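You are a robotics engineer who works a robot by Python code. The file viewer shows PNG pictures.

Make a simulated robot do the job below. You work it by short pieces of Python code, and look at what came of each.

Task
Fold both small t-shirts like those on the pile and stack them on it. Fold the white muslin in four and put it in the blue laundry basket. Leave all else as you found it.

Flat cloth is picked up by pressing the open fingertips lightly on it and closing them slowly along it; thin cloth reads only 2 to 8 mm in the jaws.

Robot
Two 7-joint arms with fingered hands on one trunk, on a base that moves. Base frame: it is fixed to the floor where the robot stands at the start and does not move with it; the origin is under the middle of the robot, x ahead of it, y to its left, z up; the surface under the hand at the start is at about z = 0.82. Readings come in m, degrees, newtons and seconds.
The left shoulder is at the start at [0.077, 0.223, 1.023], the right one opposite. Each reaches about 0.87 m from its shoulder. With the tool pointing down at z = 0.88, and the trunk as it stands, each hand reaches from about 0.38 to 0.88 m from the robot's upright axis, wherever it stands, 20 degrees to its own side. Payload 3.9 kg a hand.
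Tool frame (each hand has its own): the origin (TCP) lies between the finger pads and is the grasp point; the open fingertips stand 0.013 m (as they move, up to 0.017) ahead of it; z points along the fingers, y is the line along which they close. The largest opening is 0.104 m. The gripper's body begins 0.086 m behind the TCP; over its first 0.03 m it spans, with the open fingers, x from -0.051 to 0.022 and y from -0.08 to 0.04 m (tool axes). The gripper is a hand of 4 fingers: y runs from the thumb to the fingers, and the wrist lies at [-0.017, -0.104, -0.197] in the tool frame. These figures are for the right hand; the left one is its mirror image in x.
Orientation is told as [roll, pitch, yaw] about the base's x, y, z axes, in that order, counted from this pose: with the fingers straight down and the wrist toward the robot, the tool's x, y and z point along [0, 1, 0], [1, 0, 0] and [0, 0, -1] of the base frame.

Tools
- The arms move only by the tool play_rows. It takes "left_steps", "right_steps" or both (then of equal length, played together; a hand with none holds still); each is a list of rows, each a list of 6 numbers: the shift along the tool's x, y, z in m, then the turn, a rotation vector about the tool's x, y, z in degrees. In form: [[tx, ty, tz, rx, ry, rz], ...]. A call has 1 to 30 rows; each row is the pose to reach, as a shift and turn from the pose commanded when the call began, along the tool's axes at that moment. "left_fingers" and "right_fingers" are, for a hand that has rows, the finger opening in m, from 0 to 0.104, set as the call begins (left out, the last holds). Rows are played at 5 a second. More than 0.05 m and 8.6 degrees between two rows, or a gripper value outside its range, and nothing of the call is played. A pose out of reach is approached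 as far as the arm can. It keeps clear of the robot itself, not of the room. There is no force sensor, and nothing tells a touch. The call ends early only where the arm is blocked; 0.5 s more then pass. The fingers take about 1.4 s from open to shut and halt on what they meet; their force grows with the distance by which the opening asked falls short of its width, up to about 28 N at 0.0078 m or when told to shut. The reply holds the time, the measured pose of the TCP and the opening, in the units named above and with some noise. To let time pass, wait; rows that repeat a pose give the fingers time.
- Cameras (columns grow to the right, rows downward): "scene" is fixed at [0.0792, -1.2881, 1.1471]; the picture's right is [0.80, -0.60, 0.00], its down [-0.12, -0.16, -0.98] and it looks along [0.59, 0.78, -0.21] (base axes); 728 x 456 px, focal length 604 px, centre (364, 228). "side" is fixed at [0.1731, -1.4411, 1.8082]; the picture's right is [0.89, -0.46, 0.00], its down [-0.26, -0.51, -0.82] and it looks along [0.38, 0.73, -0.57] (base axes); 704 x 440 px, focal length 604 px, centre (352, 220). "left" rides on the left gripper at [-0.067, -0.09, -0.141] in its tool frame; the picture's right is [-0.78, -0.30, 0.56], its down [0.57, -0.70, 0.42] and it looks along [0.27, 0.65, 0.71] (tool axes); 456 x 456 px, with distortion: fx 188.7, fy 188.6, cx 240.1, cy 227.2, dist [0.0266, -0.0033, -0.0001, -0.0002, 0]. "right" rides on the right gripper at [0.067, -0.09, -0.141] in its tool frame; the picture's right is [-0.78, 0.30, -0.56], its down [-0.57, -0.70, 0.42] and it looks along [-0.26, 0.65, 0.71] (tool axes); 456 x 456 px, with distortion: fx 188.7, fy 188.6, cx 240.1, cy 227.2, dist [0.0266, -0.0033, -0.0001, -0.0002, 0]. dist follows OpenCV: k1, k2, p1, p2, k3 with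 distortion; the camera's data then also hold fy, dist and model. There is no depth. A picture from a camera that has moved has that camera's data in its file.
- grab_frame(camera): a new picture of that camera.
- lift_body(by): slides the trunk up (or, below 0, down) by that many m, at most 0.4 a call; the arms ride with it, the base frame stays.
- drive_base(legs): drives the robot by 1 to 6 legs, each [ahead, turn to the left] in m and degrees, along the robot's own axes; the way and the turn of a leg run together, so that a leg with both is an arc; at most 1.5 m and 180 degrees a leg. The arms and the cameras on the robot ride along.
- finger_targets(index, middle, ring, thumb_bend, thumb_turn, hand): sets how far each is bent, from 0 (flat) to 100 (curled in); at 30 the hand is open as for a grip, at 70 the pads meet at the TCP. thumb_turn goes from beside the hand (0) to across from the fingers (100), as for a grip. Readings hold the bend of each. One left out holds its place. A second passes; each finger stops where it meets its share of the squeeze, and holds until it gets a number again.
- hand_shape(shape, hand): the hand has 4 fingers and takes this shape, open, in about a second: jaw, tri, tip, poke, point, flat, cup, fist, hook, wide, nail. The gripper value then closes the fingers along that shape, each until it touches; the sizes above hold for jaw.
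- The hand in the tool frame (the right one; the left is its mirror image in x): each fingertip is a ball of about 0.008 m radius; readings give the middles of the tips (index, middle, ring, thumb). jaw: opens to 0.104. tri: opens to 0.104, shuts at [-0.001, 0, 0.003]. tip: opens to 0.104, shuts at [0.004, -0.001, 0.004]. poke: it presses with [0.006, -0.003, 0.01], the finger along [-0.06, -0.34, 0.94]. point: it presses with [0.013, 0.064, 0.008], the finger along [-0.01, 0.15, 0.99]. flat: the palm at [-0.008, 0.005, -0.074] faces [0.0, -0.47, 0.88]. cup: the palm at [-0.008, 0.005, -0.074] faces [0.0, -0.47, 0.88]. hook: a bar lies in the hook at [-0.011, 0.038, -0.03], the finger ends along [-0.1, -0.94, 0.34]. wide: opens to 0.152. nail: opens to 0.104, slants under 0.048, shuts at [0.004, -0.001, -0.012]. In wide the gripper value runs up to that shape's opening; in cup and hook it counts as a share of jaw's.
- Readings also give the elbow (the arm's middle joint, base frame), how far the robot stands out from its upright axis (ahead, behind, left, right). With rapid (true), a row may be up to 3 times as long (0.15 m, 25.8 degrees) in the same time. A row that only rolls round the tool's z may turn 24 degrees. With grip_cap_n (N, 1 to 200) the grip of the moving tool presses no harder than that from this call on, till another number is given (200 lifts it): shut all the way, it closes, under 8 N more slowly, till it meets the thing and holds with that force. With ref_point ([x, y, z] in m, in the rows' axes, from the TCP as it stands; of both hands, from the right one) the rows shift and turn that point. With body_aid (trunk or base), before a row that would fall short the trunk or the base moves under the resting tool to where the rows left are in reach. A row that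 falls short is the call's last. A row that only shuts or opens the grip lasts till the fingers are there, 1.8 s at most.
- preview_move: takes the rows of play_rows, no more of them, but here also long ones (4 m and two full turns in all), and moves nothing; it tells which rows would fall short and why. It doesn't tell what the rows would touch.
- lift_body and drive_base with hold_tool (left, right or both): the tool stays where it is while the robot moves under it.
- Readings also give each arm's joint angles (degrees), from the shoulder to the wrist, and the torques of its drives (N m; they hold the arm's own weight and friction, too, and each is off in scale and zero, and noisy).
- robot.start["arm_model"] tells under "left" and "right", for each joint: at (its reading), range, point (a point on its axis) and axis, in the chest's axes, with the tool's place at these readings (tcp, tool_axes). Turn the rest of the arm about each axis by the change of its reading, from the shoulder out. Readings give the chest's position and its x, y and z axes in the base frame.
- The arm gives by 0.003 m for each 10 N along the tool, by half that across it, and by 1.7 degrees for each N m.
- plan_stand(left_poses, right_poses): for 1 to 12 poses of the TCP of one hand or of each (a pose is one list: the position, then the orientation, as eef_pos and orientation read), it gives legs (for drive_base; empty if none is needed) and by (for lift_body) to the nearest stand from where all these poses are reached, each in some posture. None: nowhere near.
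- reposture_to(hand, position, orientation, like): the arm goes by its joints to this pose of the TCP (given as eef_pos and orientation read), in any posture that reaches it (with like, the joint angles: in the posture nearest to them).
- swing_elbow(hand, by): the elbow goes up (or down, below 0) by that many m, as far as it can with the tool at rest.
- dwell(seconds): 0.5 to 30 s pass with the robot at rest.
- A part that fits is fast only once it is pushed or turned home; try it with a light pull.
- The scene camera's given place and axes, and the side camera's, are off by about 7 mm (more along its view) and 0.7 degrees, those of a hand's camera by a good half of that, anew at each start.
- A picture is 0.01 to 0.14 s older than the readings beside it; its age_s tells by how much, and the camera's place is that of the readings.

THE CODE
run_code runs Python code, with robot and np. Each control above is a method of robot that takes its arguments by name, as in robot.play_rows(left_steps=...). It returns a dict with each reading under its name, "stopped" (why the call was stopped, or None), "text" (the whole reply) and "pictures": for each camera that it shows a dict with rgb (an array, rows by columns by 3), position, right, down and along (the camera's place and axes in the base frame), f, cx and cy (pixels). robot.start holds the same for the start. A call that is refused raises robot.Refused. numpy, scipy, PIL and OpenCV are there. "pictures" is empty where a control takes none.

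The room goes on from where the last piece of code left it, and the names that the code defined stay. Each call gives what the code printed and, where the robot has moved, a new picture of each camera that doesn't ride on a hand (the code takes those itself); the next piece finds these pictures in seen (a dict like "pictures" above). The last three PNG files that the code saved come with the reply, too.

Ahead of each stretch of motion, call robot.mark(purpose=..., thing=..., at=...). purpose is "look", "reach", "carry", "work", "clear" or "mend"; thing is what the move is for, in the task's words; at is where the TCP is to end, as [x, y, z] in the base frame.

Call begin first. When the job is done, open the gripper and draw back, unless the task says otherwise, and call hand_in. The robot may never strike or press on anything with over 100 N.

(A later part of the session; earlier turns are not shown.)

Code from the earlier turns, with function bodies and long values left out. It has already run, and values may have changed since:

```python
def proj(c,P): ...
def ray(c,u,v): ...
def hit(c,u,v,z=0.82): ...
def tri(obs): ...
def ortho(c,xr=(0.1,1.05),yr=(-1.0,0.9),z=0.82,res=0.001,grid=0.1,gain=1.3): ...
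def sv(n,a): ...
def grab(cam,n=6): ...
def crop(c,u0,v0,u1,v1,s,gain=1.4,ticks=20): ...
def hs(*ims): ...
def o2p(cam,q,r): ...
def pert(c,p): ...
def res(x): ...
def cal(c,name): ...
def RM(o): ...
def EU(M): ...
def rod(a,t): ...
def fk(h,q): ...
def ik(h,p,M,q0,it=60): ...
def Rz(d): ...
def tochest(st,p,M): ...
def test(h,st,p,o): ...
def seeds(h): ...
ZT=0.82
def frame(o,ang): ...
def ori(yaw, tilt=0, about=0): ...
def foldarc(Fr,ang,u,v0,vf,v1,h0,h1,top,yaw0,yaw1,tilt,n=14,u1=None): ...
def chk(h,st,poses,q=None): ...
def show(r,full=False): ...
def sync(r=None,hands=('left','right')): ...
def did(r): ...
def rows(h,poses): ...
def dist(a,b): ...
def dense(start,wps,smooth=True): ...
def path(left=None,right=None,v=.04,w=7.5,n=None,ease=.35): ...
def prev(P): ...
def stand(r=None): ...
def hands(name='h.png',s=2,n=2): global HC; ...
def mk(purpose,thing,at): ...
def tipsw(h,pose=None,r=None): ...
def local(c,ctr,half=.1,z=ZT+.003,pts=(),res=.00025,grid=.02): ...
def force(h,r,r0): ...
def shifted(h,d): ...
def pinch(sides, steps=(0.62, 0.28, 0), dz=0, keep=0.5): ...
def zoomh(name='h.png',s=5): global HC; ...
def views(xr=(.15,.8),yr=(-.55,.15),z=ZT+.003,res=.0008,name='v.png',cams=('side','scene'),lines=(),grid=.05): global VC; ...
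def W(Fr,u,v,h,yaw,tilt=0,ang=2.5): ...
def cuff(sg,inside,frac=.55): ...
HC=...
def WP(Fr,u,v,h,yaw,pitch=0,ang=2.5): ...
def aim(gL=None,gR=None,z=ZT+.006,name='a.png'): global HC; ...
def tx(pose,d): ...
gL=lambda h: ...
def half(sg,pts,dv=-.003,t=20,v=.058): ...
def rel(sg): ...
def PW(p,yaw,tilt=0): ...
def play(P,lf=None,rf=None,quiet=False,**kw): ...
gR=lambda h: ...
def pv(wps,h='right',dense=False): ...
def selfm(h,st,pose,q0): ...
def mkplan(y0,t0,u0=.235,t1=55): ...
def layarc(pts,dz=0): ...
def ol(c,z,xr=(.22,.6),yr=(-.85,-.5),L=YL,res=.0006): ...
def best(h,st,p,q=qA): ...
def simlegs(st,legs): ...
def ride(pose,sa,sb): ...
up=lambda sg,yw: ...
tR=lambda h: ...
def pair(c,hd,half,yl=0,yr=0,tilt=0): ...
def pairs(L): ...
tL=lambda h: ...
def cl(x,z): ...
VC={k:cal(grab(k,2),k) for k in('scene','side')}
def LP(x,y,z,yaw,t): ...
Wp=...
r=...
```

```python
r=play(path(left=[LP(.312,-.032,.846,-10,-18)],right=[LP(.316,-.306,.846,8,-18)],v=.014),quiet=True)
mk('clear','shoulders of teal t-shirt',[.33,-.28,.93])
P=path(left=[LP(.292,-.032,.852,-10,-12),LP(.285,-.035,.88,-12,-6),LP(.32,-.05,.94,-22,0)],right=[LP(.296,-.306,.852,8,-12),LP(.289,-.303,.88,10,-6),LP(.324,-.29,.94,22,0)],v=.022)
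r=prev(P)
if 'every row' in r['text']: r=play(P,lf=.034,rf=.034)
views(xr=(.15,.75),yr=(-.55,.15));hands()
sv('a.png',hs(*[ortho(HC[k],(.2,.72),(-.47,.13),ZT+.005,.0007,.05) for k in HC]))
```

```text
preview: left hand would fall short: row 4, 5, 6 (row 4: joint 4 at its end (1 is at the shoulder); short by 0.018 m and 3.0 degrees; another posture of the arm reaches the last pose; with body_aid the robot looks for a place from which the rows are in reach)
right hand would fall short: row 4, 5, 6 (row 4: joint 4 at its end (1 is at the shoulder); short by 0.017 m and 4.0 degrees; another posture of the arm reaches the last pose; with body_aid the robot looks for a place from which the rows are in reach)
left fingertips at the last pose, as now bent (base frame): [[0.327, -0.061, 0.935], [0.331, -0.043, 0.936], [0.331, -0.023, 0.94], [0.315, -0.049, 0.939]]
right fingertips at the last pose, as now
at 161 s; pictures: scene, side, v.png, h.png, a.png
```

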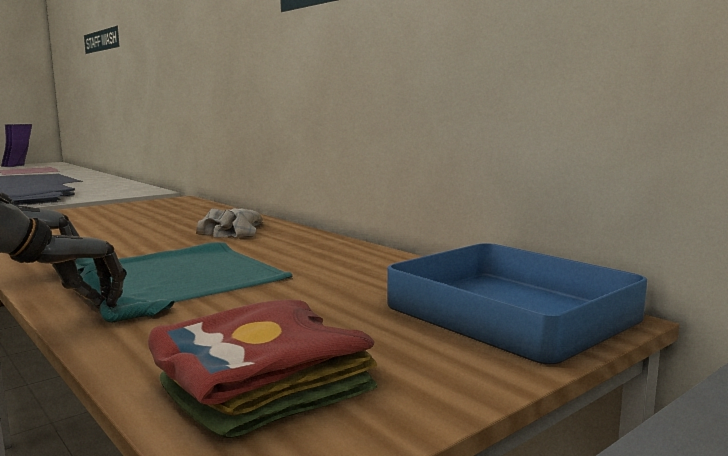

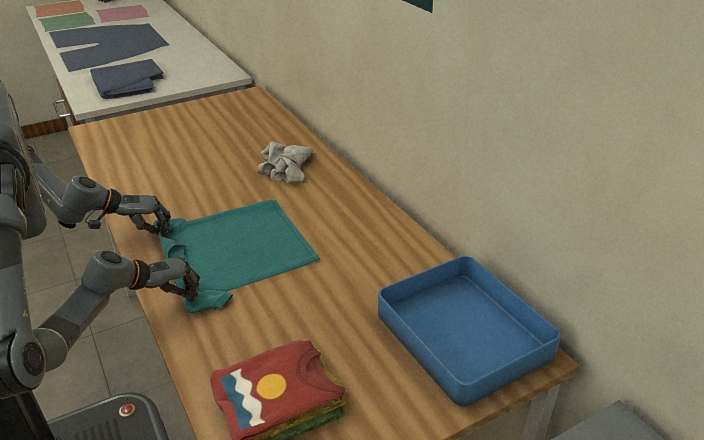

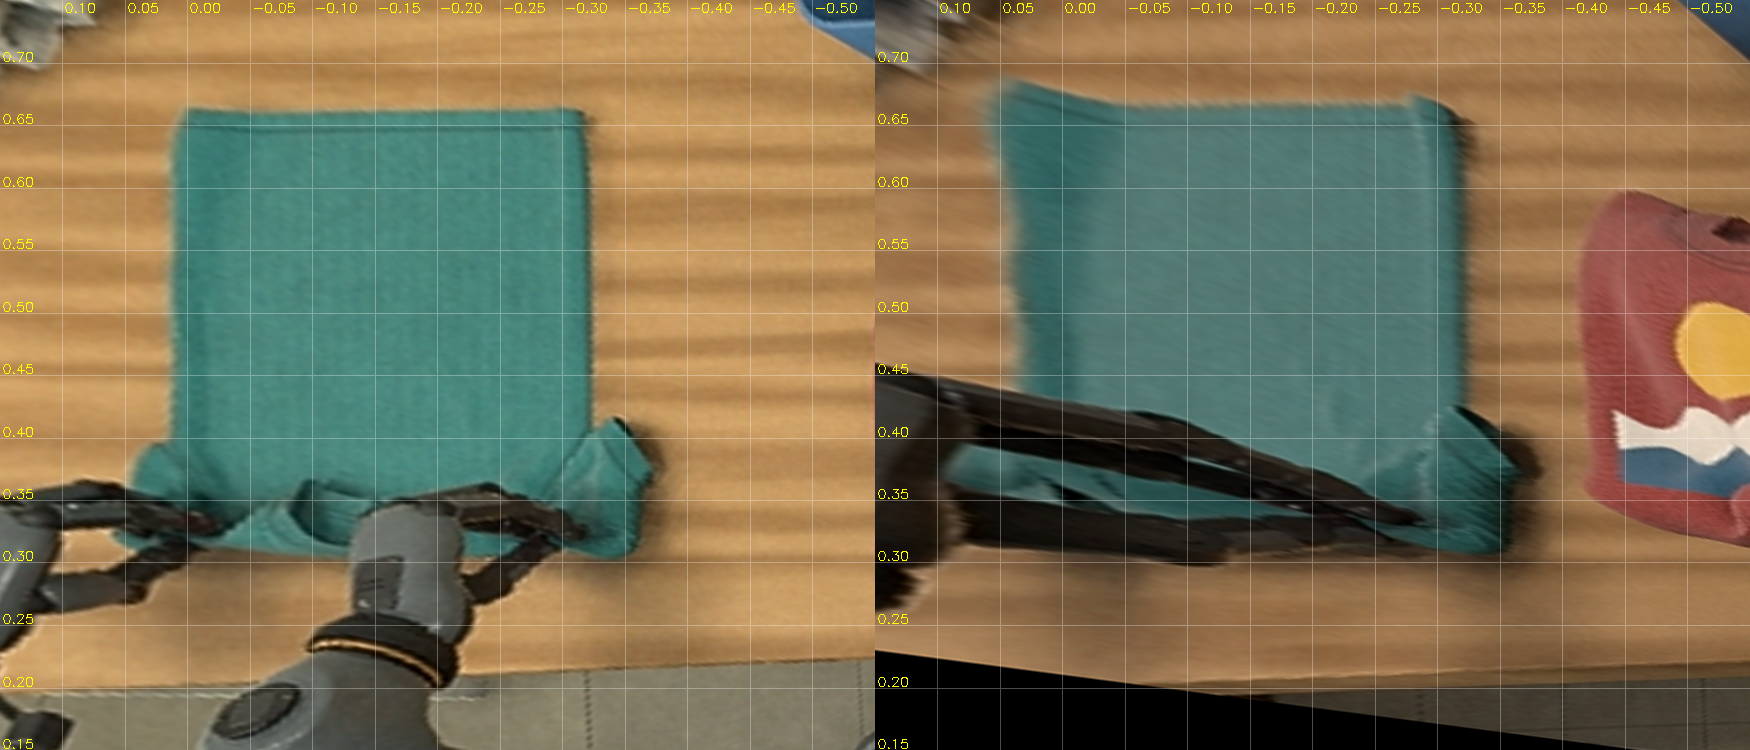

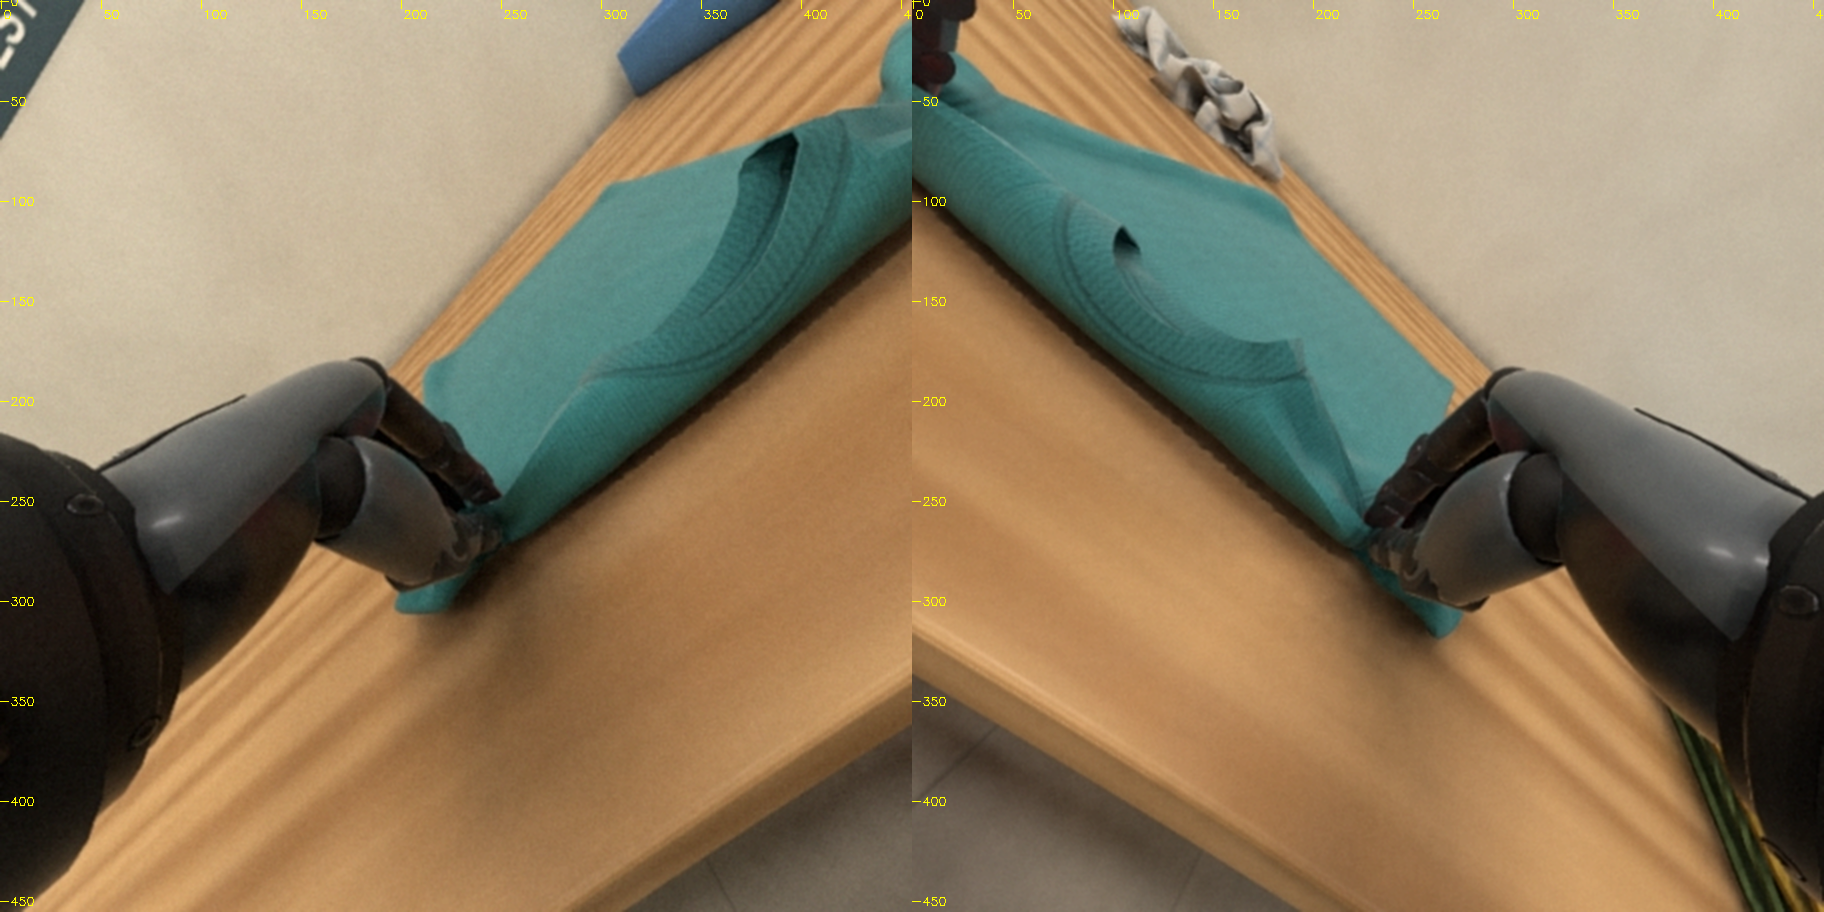

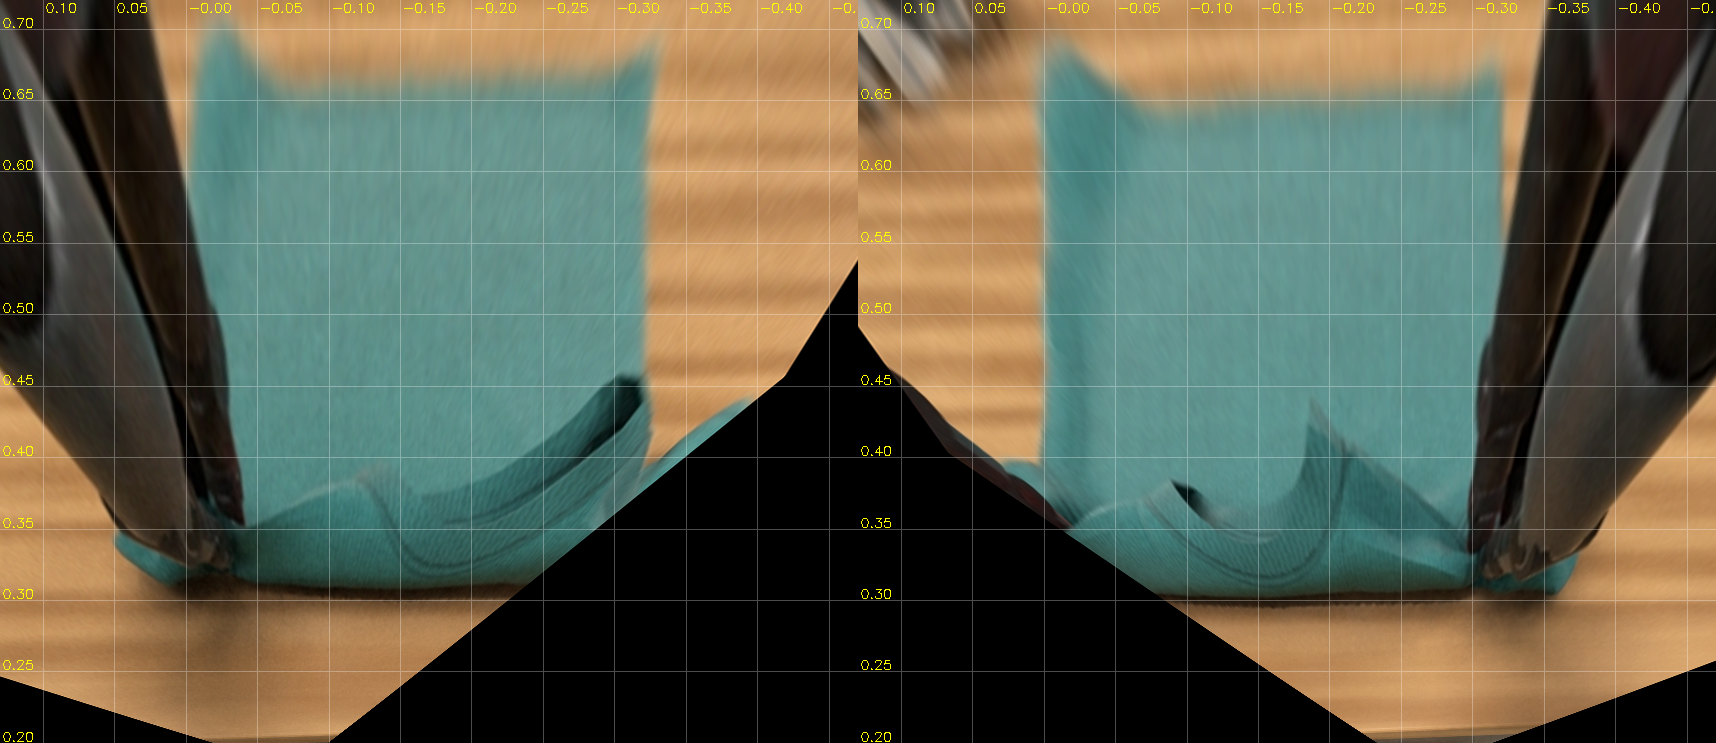

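```python
P=path(left=[LP(.298,-.03,.853,-12,-10),LP(.305,-.028,.878,-20,0),LP(.37,-.04,.94,-28,5)],right=[LP(.302,-.308,.853,10,-10),LP(.309,-.31,.878,18,0),LP(.374,-.30,.94,28,5)],v=.022)
r=prev(P)
if 'every row' in r['text']: r=play(P,lf=.034,rf=.034)
views(xr=(.15,.75),yr=(-.55,.15));hands()
sv('a.png',hs(*[ortho(HC[k],(.2,.72),(-.47,.13),ZT+.005,.0007,.05) for k in HC]))
```

```text
preview: every row is in reach
left fingertips at the last pose, as now bent (base frame): [[0.375, -0.052, 0.935], [0.382, -0.034, 0.935], [0.383, -0.015, 0.939], [0.365, -0.038, 0.939]]
right fingertips at the last pose, as now bent (base frame): [[0.376, -0.291, 0.936], [0.385, -0.306, 0.935], [0.388, -0.325, 0.939], [0.37, -0.304, 0.939]]
t=163.1 stopped: None chest [-0.047 -0.177  1.264] base [-0.0473, -0.1785, 1.5]
left p=[0.3692, -0.0398, 0.9403] o=[-2.1, 4.6, -25.6] w=0.0357 elbow=[0.09 0.3  1.13] err(mm)=[-0.8  0.2  0.3]
right p=[0.3734, -0.3006, 0.9405] o=[2.3, 4.6, 30.7] w=0.0346 elbow=[ 0.09 -0.63  1.1 ] err(mm)=[-0.6 -0.6  0.5]
at 163 s; pictures: scene, side, v.png, h.png, a.png
```

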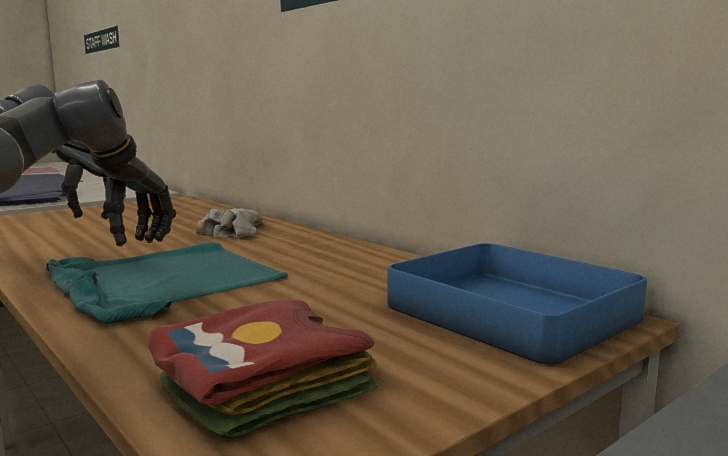

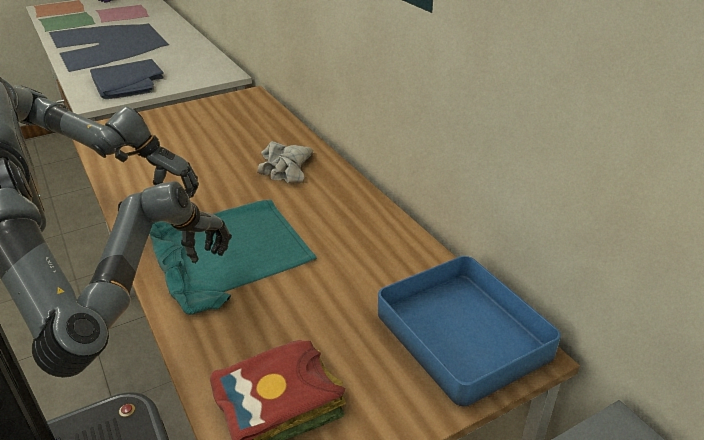

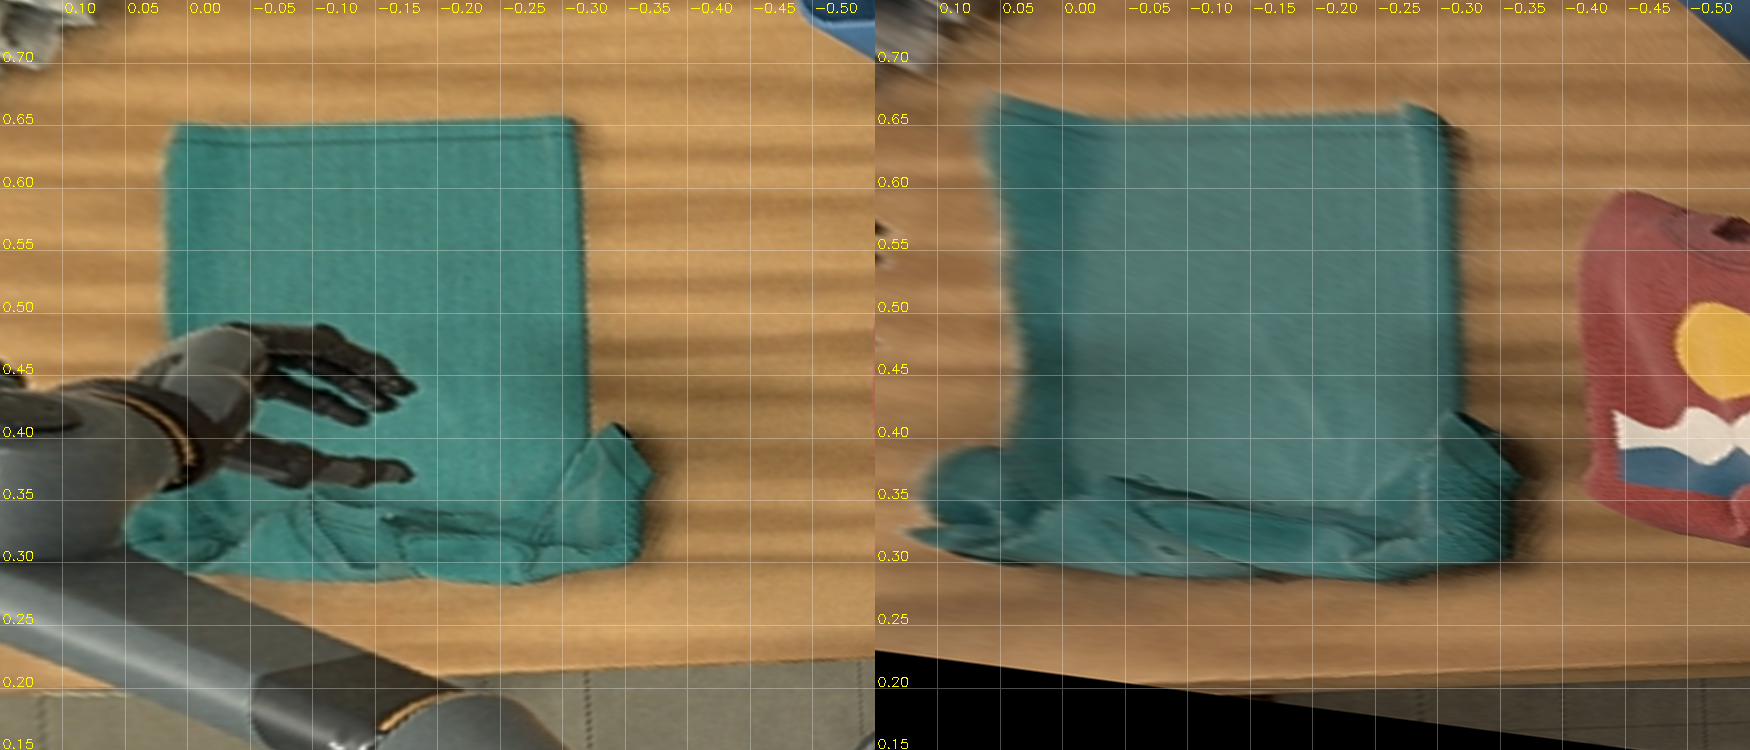

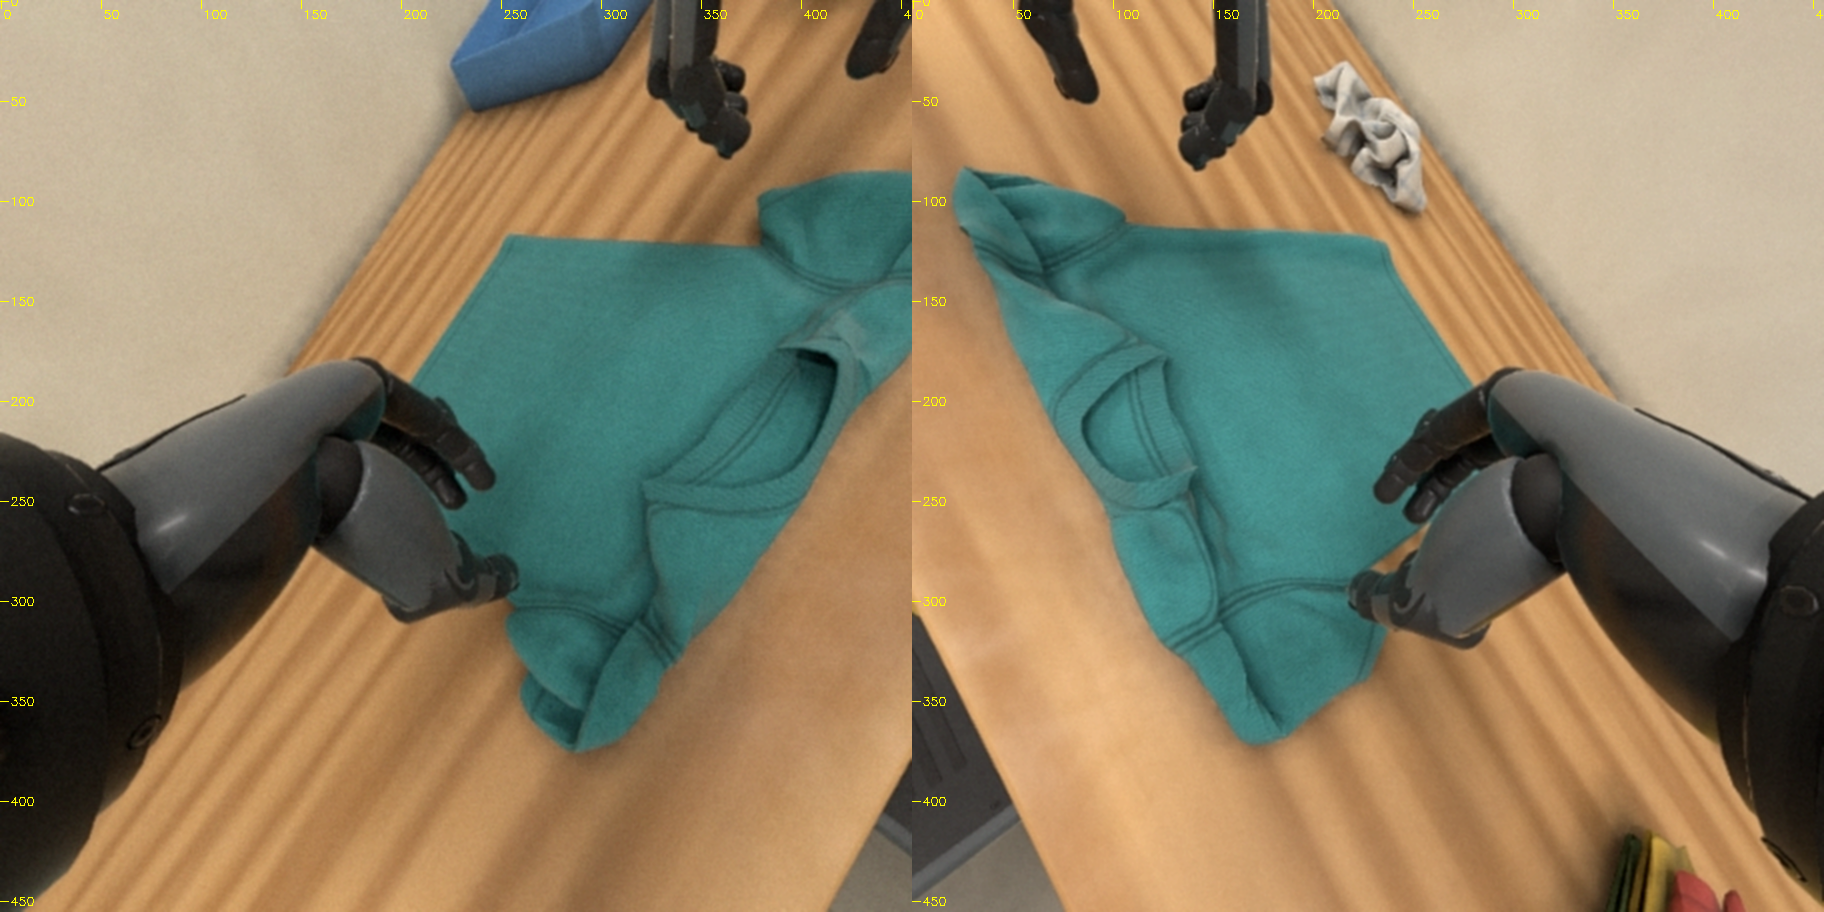

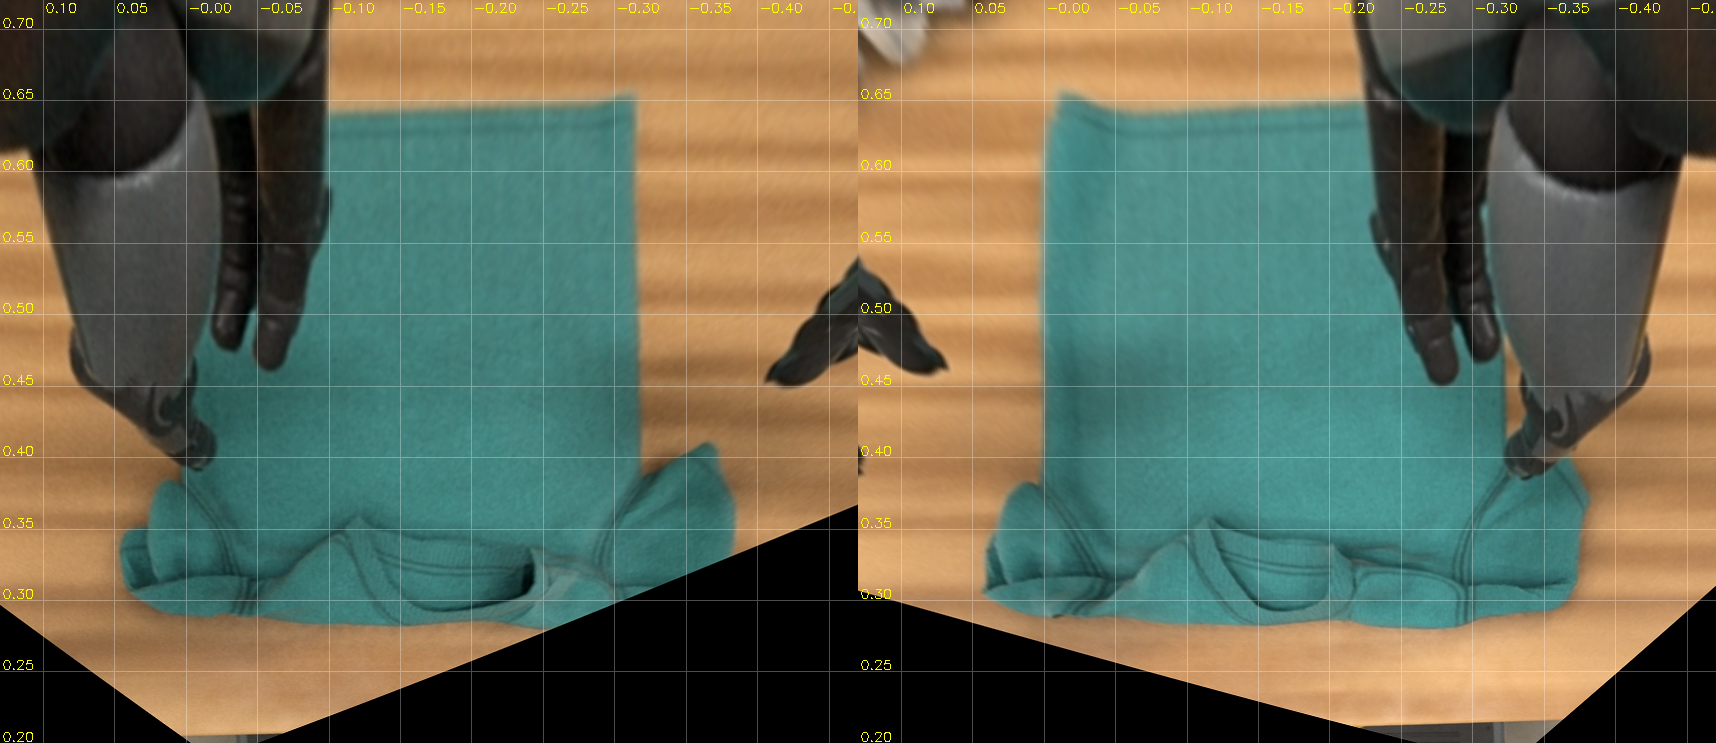

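```python
a=[PW((.40,-.20,.90),70),PW((.392,-.163,.86),92),PW((.385,-.163,.8395),92)]
b=[PW((.30,-.165,.8405),92),PW((.232,-.167,.842),92),PW((.222,-.17,.865),92)]
c=[PW((.25,-.22,.92),88),PW((.32,-.31,.94),85)]
P=path(right=a,left=[PW((.39,.03,.95),-35),PW((.40,.07,.95),-45),PW((.40,.075,.95),-50)],v=.028)
r=prev(P);r2=prev({'right':a+b+c})
if 'every row' in r['text']:
    mk('mend','folded-back collar of teal t-shirt',b[1][0])
    play(P,rf=.104,quiet=True)
    r=play(path(right=b,v=.016))
views(xr=(.15,.75),yr=(-.55,.15));hands()
sv('a.png',hs(*[ortho(HC[k],(.15,.55),(-.47,.13),ZT+.005,.0007,.05) for k in HC]))
```

```text
preview: every row is in reach
left fingertips at the last pose, as now bent (base frame): [[0.409, 0.05, 0.946], [0.425, 0.063, 0.946], [0.441, 0.076, 0.949], [0.383, 0.095, 0.947]]
right fingertips at the last pose, as now bent (base frame): [[0.375, -0.139, 0.836], [0.395, -0.138, 0.836], [0.416, -0.137, 0.84], [0.386, -0.189, 0.837]]
preview: every row is in reach
right fingertips at the last pose, as now bent (base frame): [[0.313, -0.285, 0.936], [0.333, -0.286, 0.936], [0.354, -0.288, 0.94], [0.318, -0.336, 0.937]]
t=168.7 stopped: None chest [-0.047 -0.177  1.264] base [-0.0473, -0.1785, 1.5]
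left p=[0.4001, 0.0745, 0.9502] o=[0.1, -0.3, -49.7] w=0.0357 elbow=[0.06 0.34 1.26] err(mm)=[ 0.1 -0.5  0.2]
right p=[0.2219, -0.171, 0.8651] o=[0.0, -0.1, 91.9] w=0.0943 elbow=[ 0.12 -0.6   1.08] err(mm)=[-0.1 -1.   0.1]
at 170 s; pictures: scene, side, v.png, h.png, a.png
```

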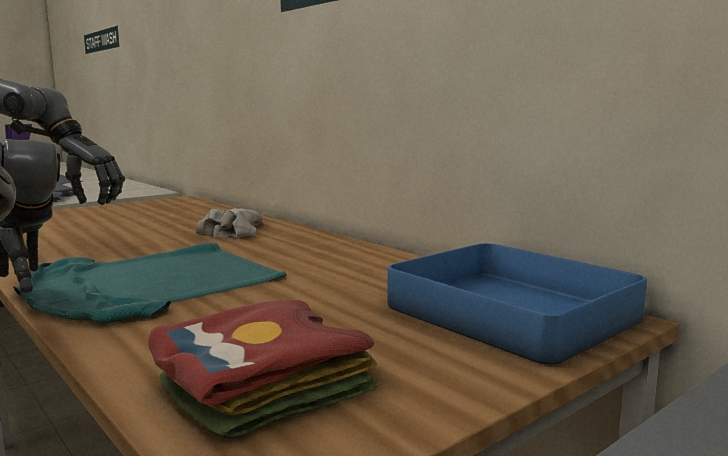

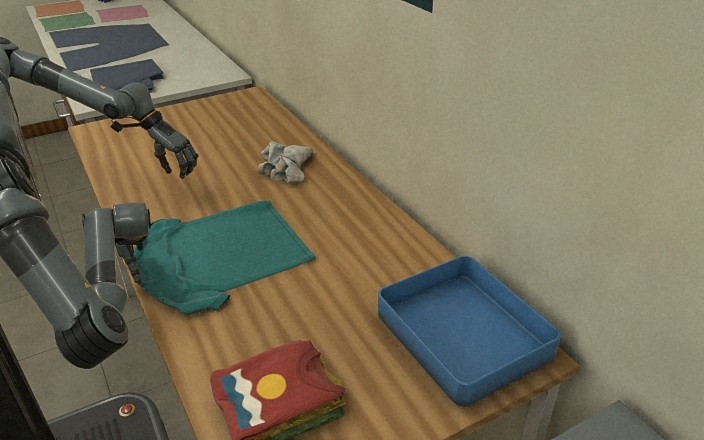

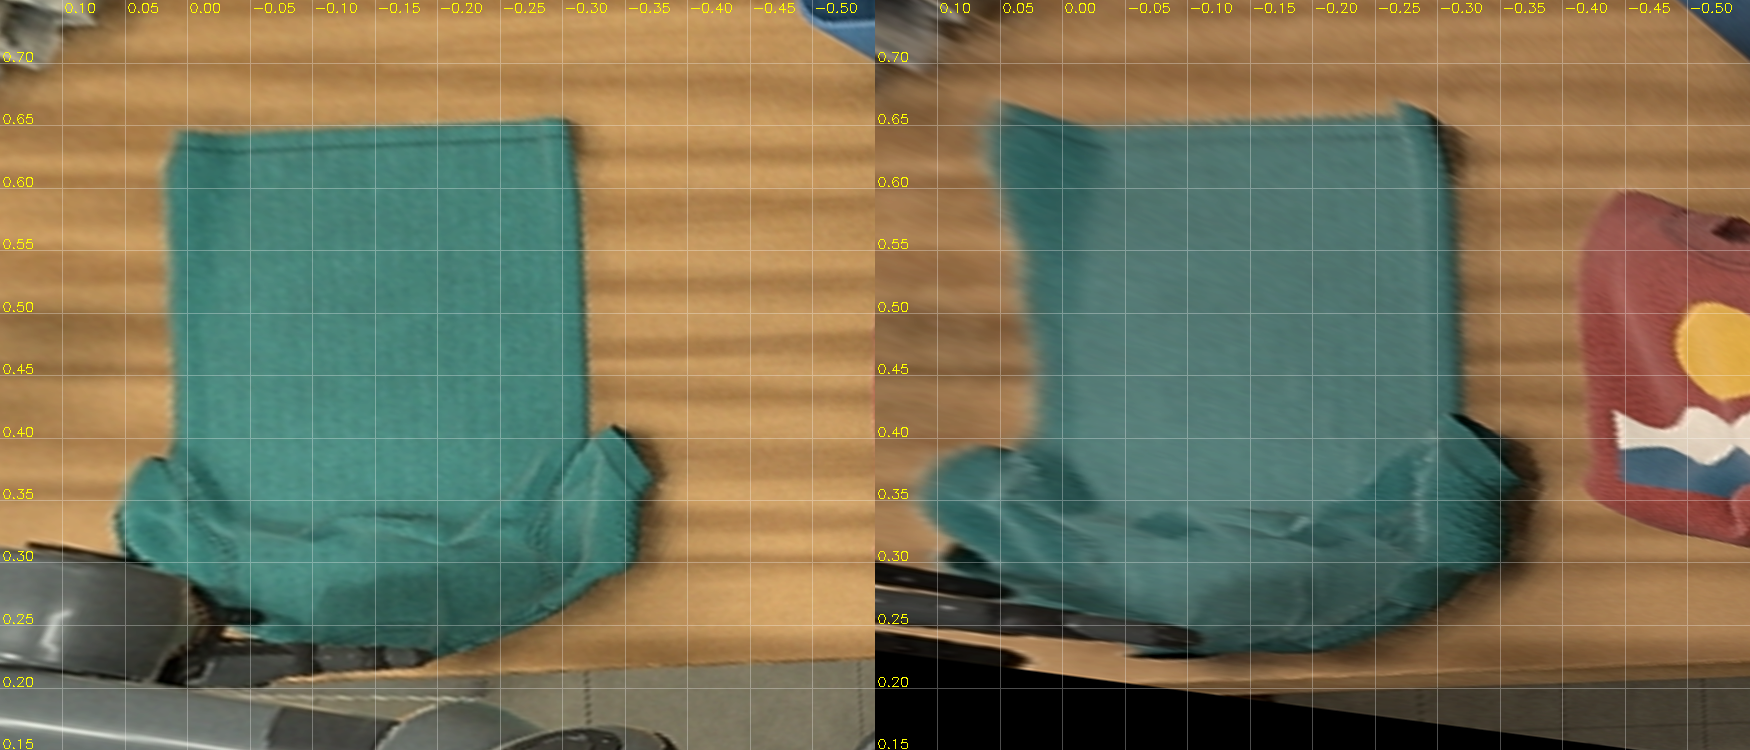

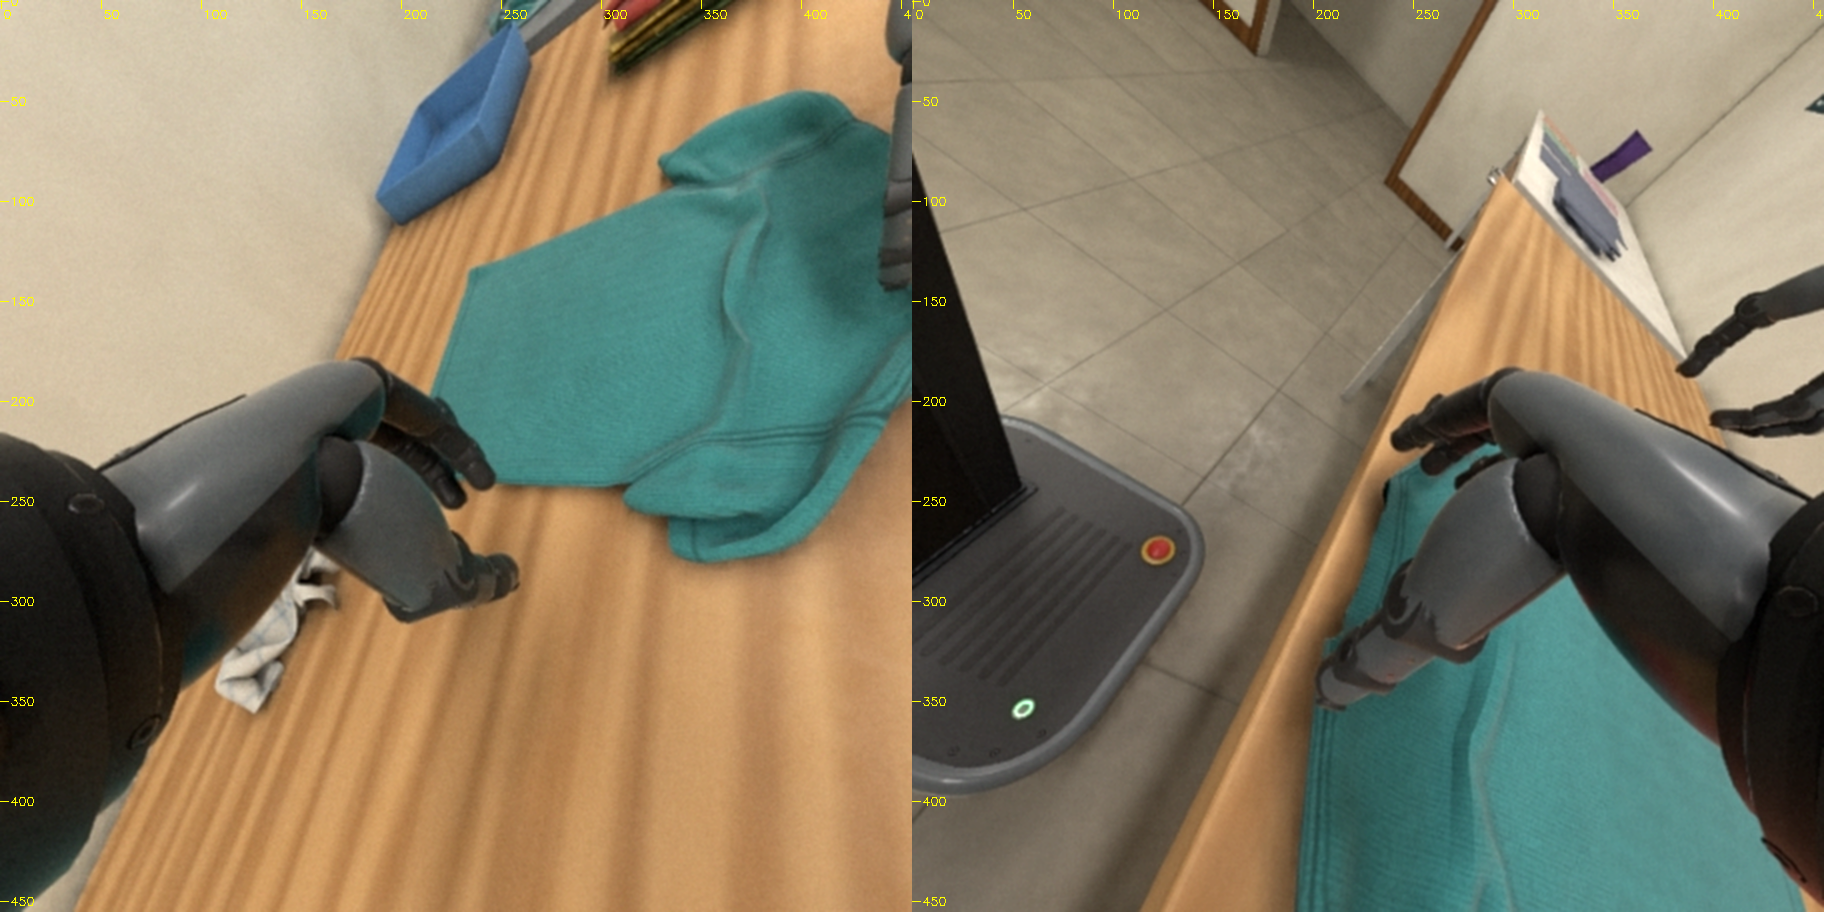

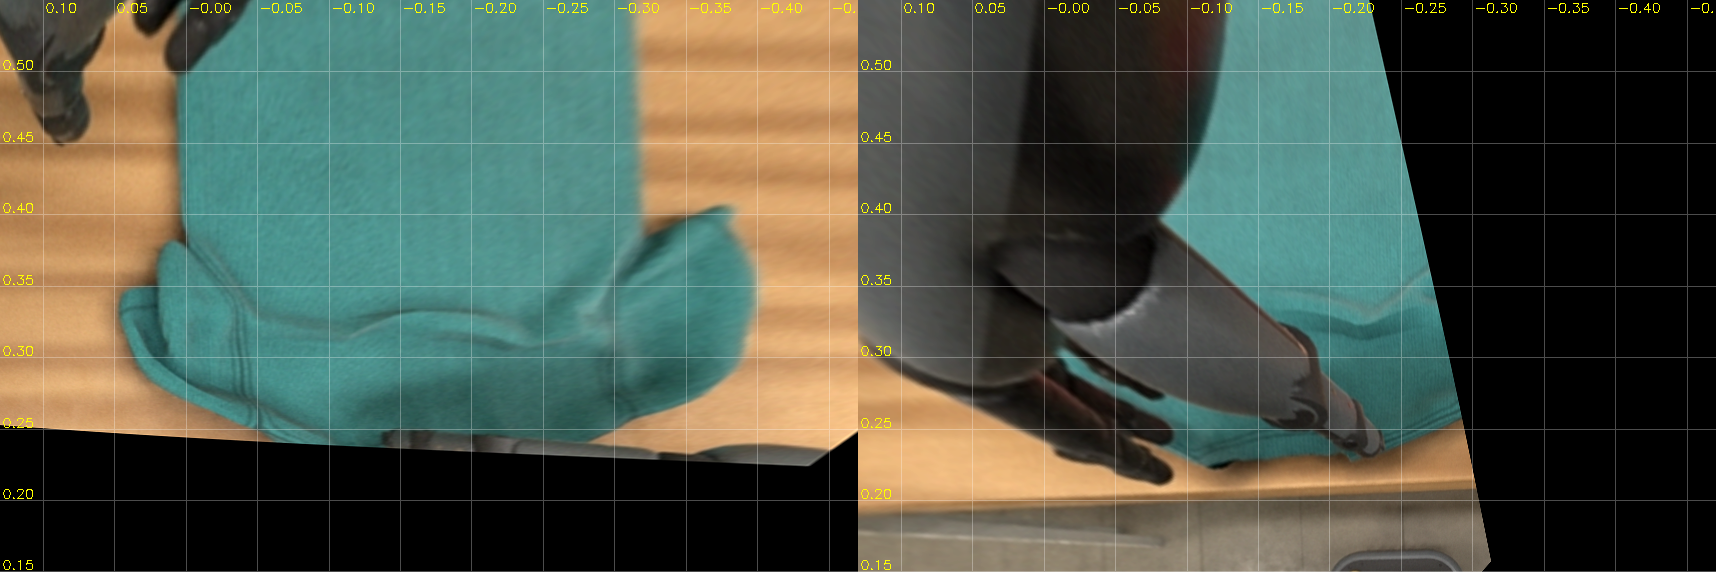

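```python
import time
views(xr=(.15,.75),yr=(-.5,.15))
hands()
sv('s.png',hs(crop(VC['side'],0,0,704,440,1.5,1.3,50),crop(VC['scene'],0,0,728,456,1.2,1.3,50)))
```

```text
at 172 s; pictures: v.png, h.png, s.png
```

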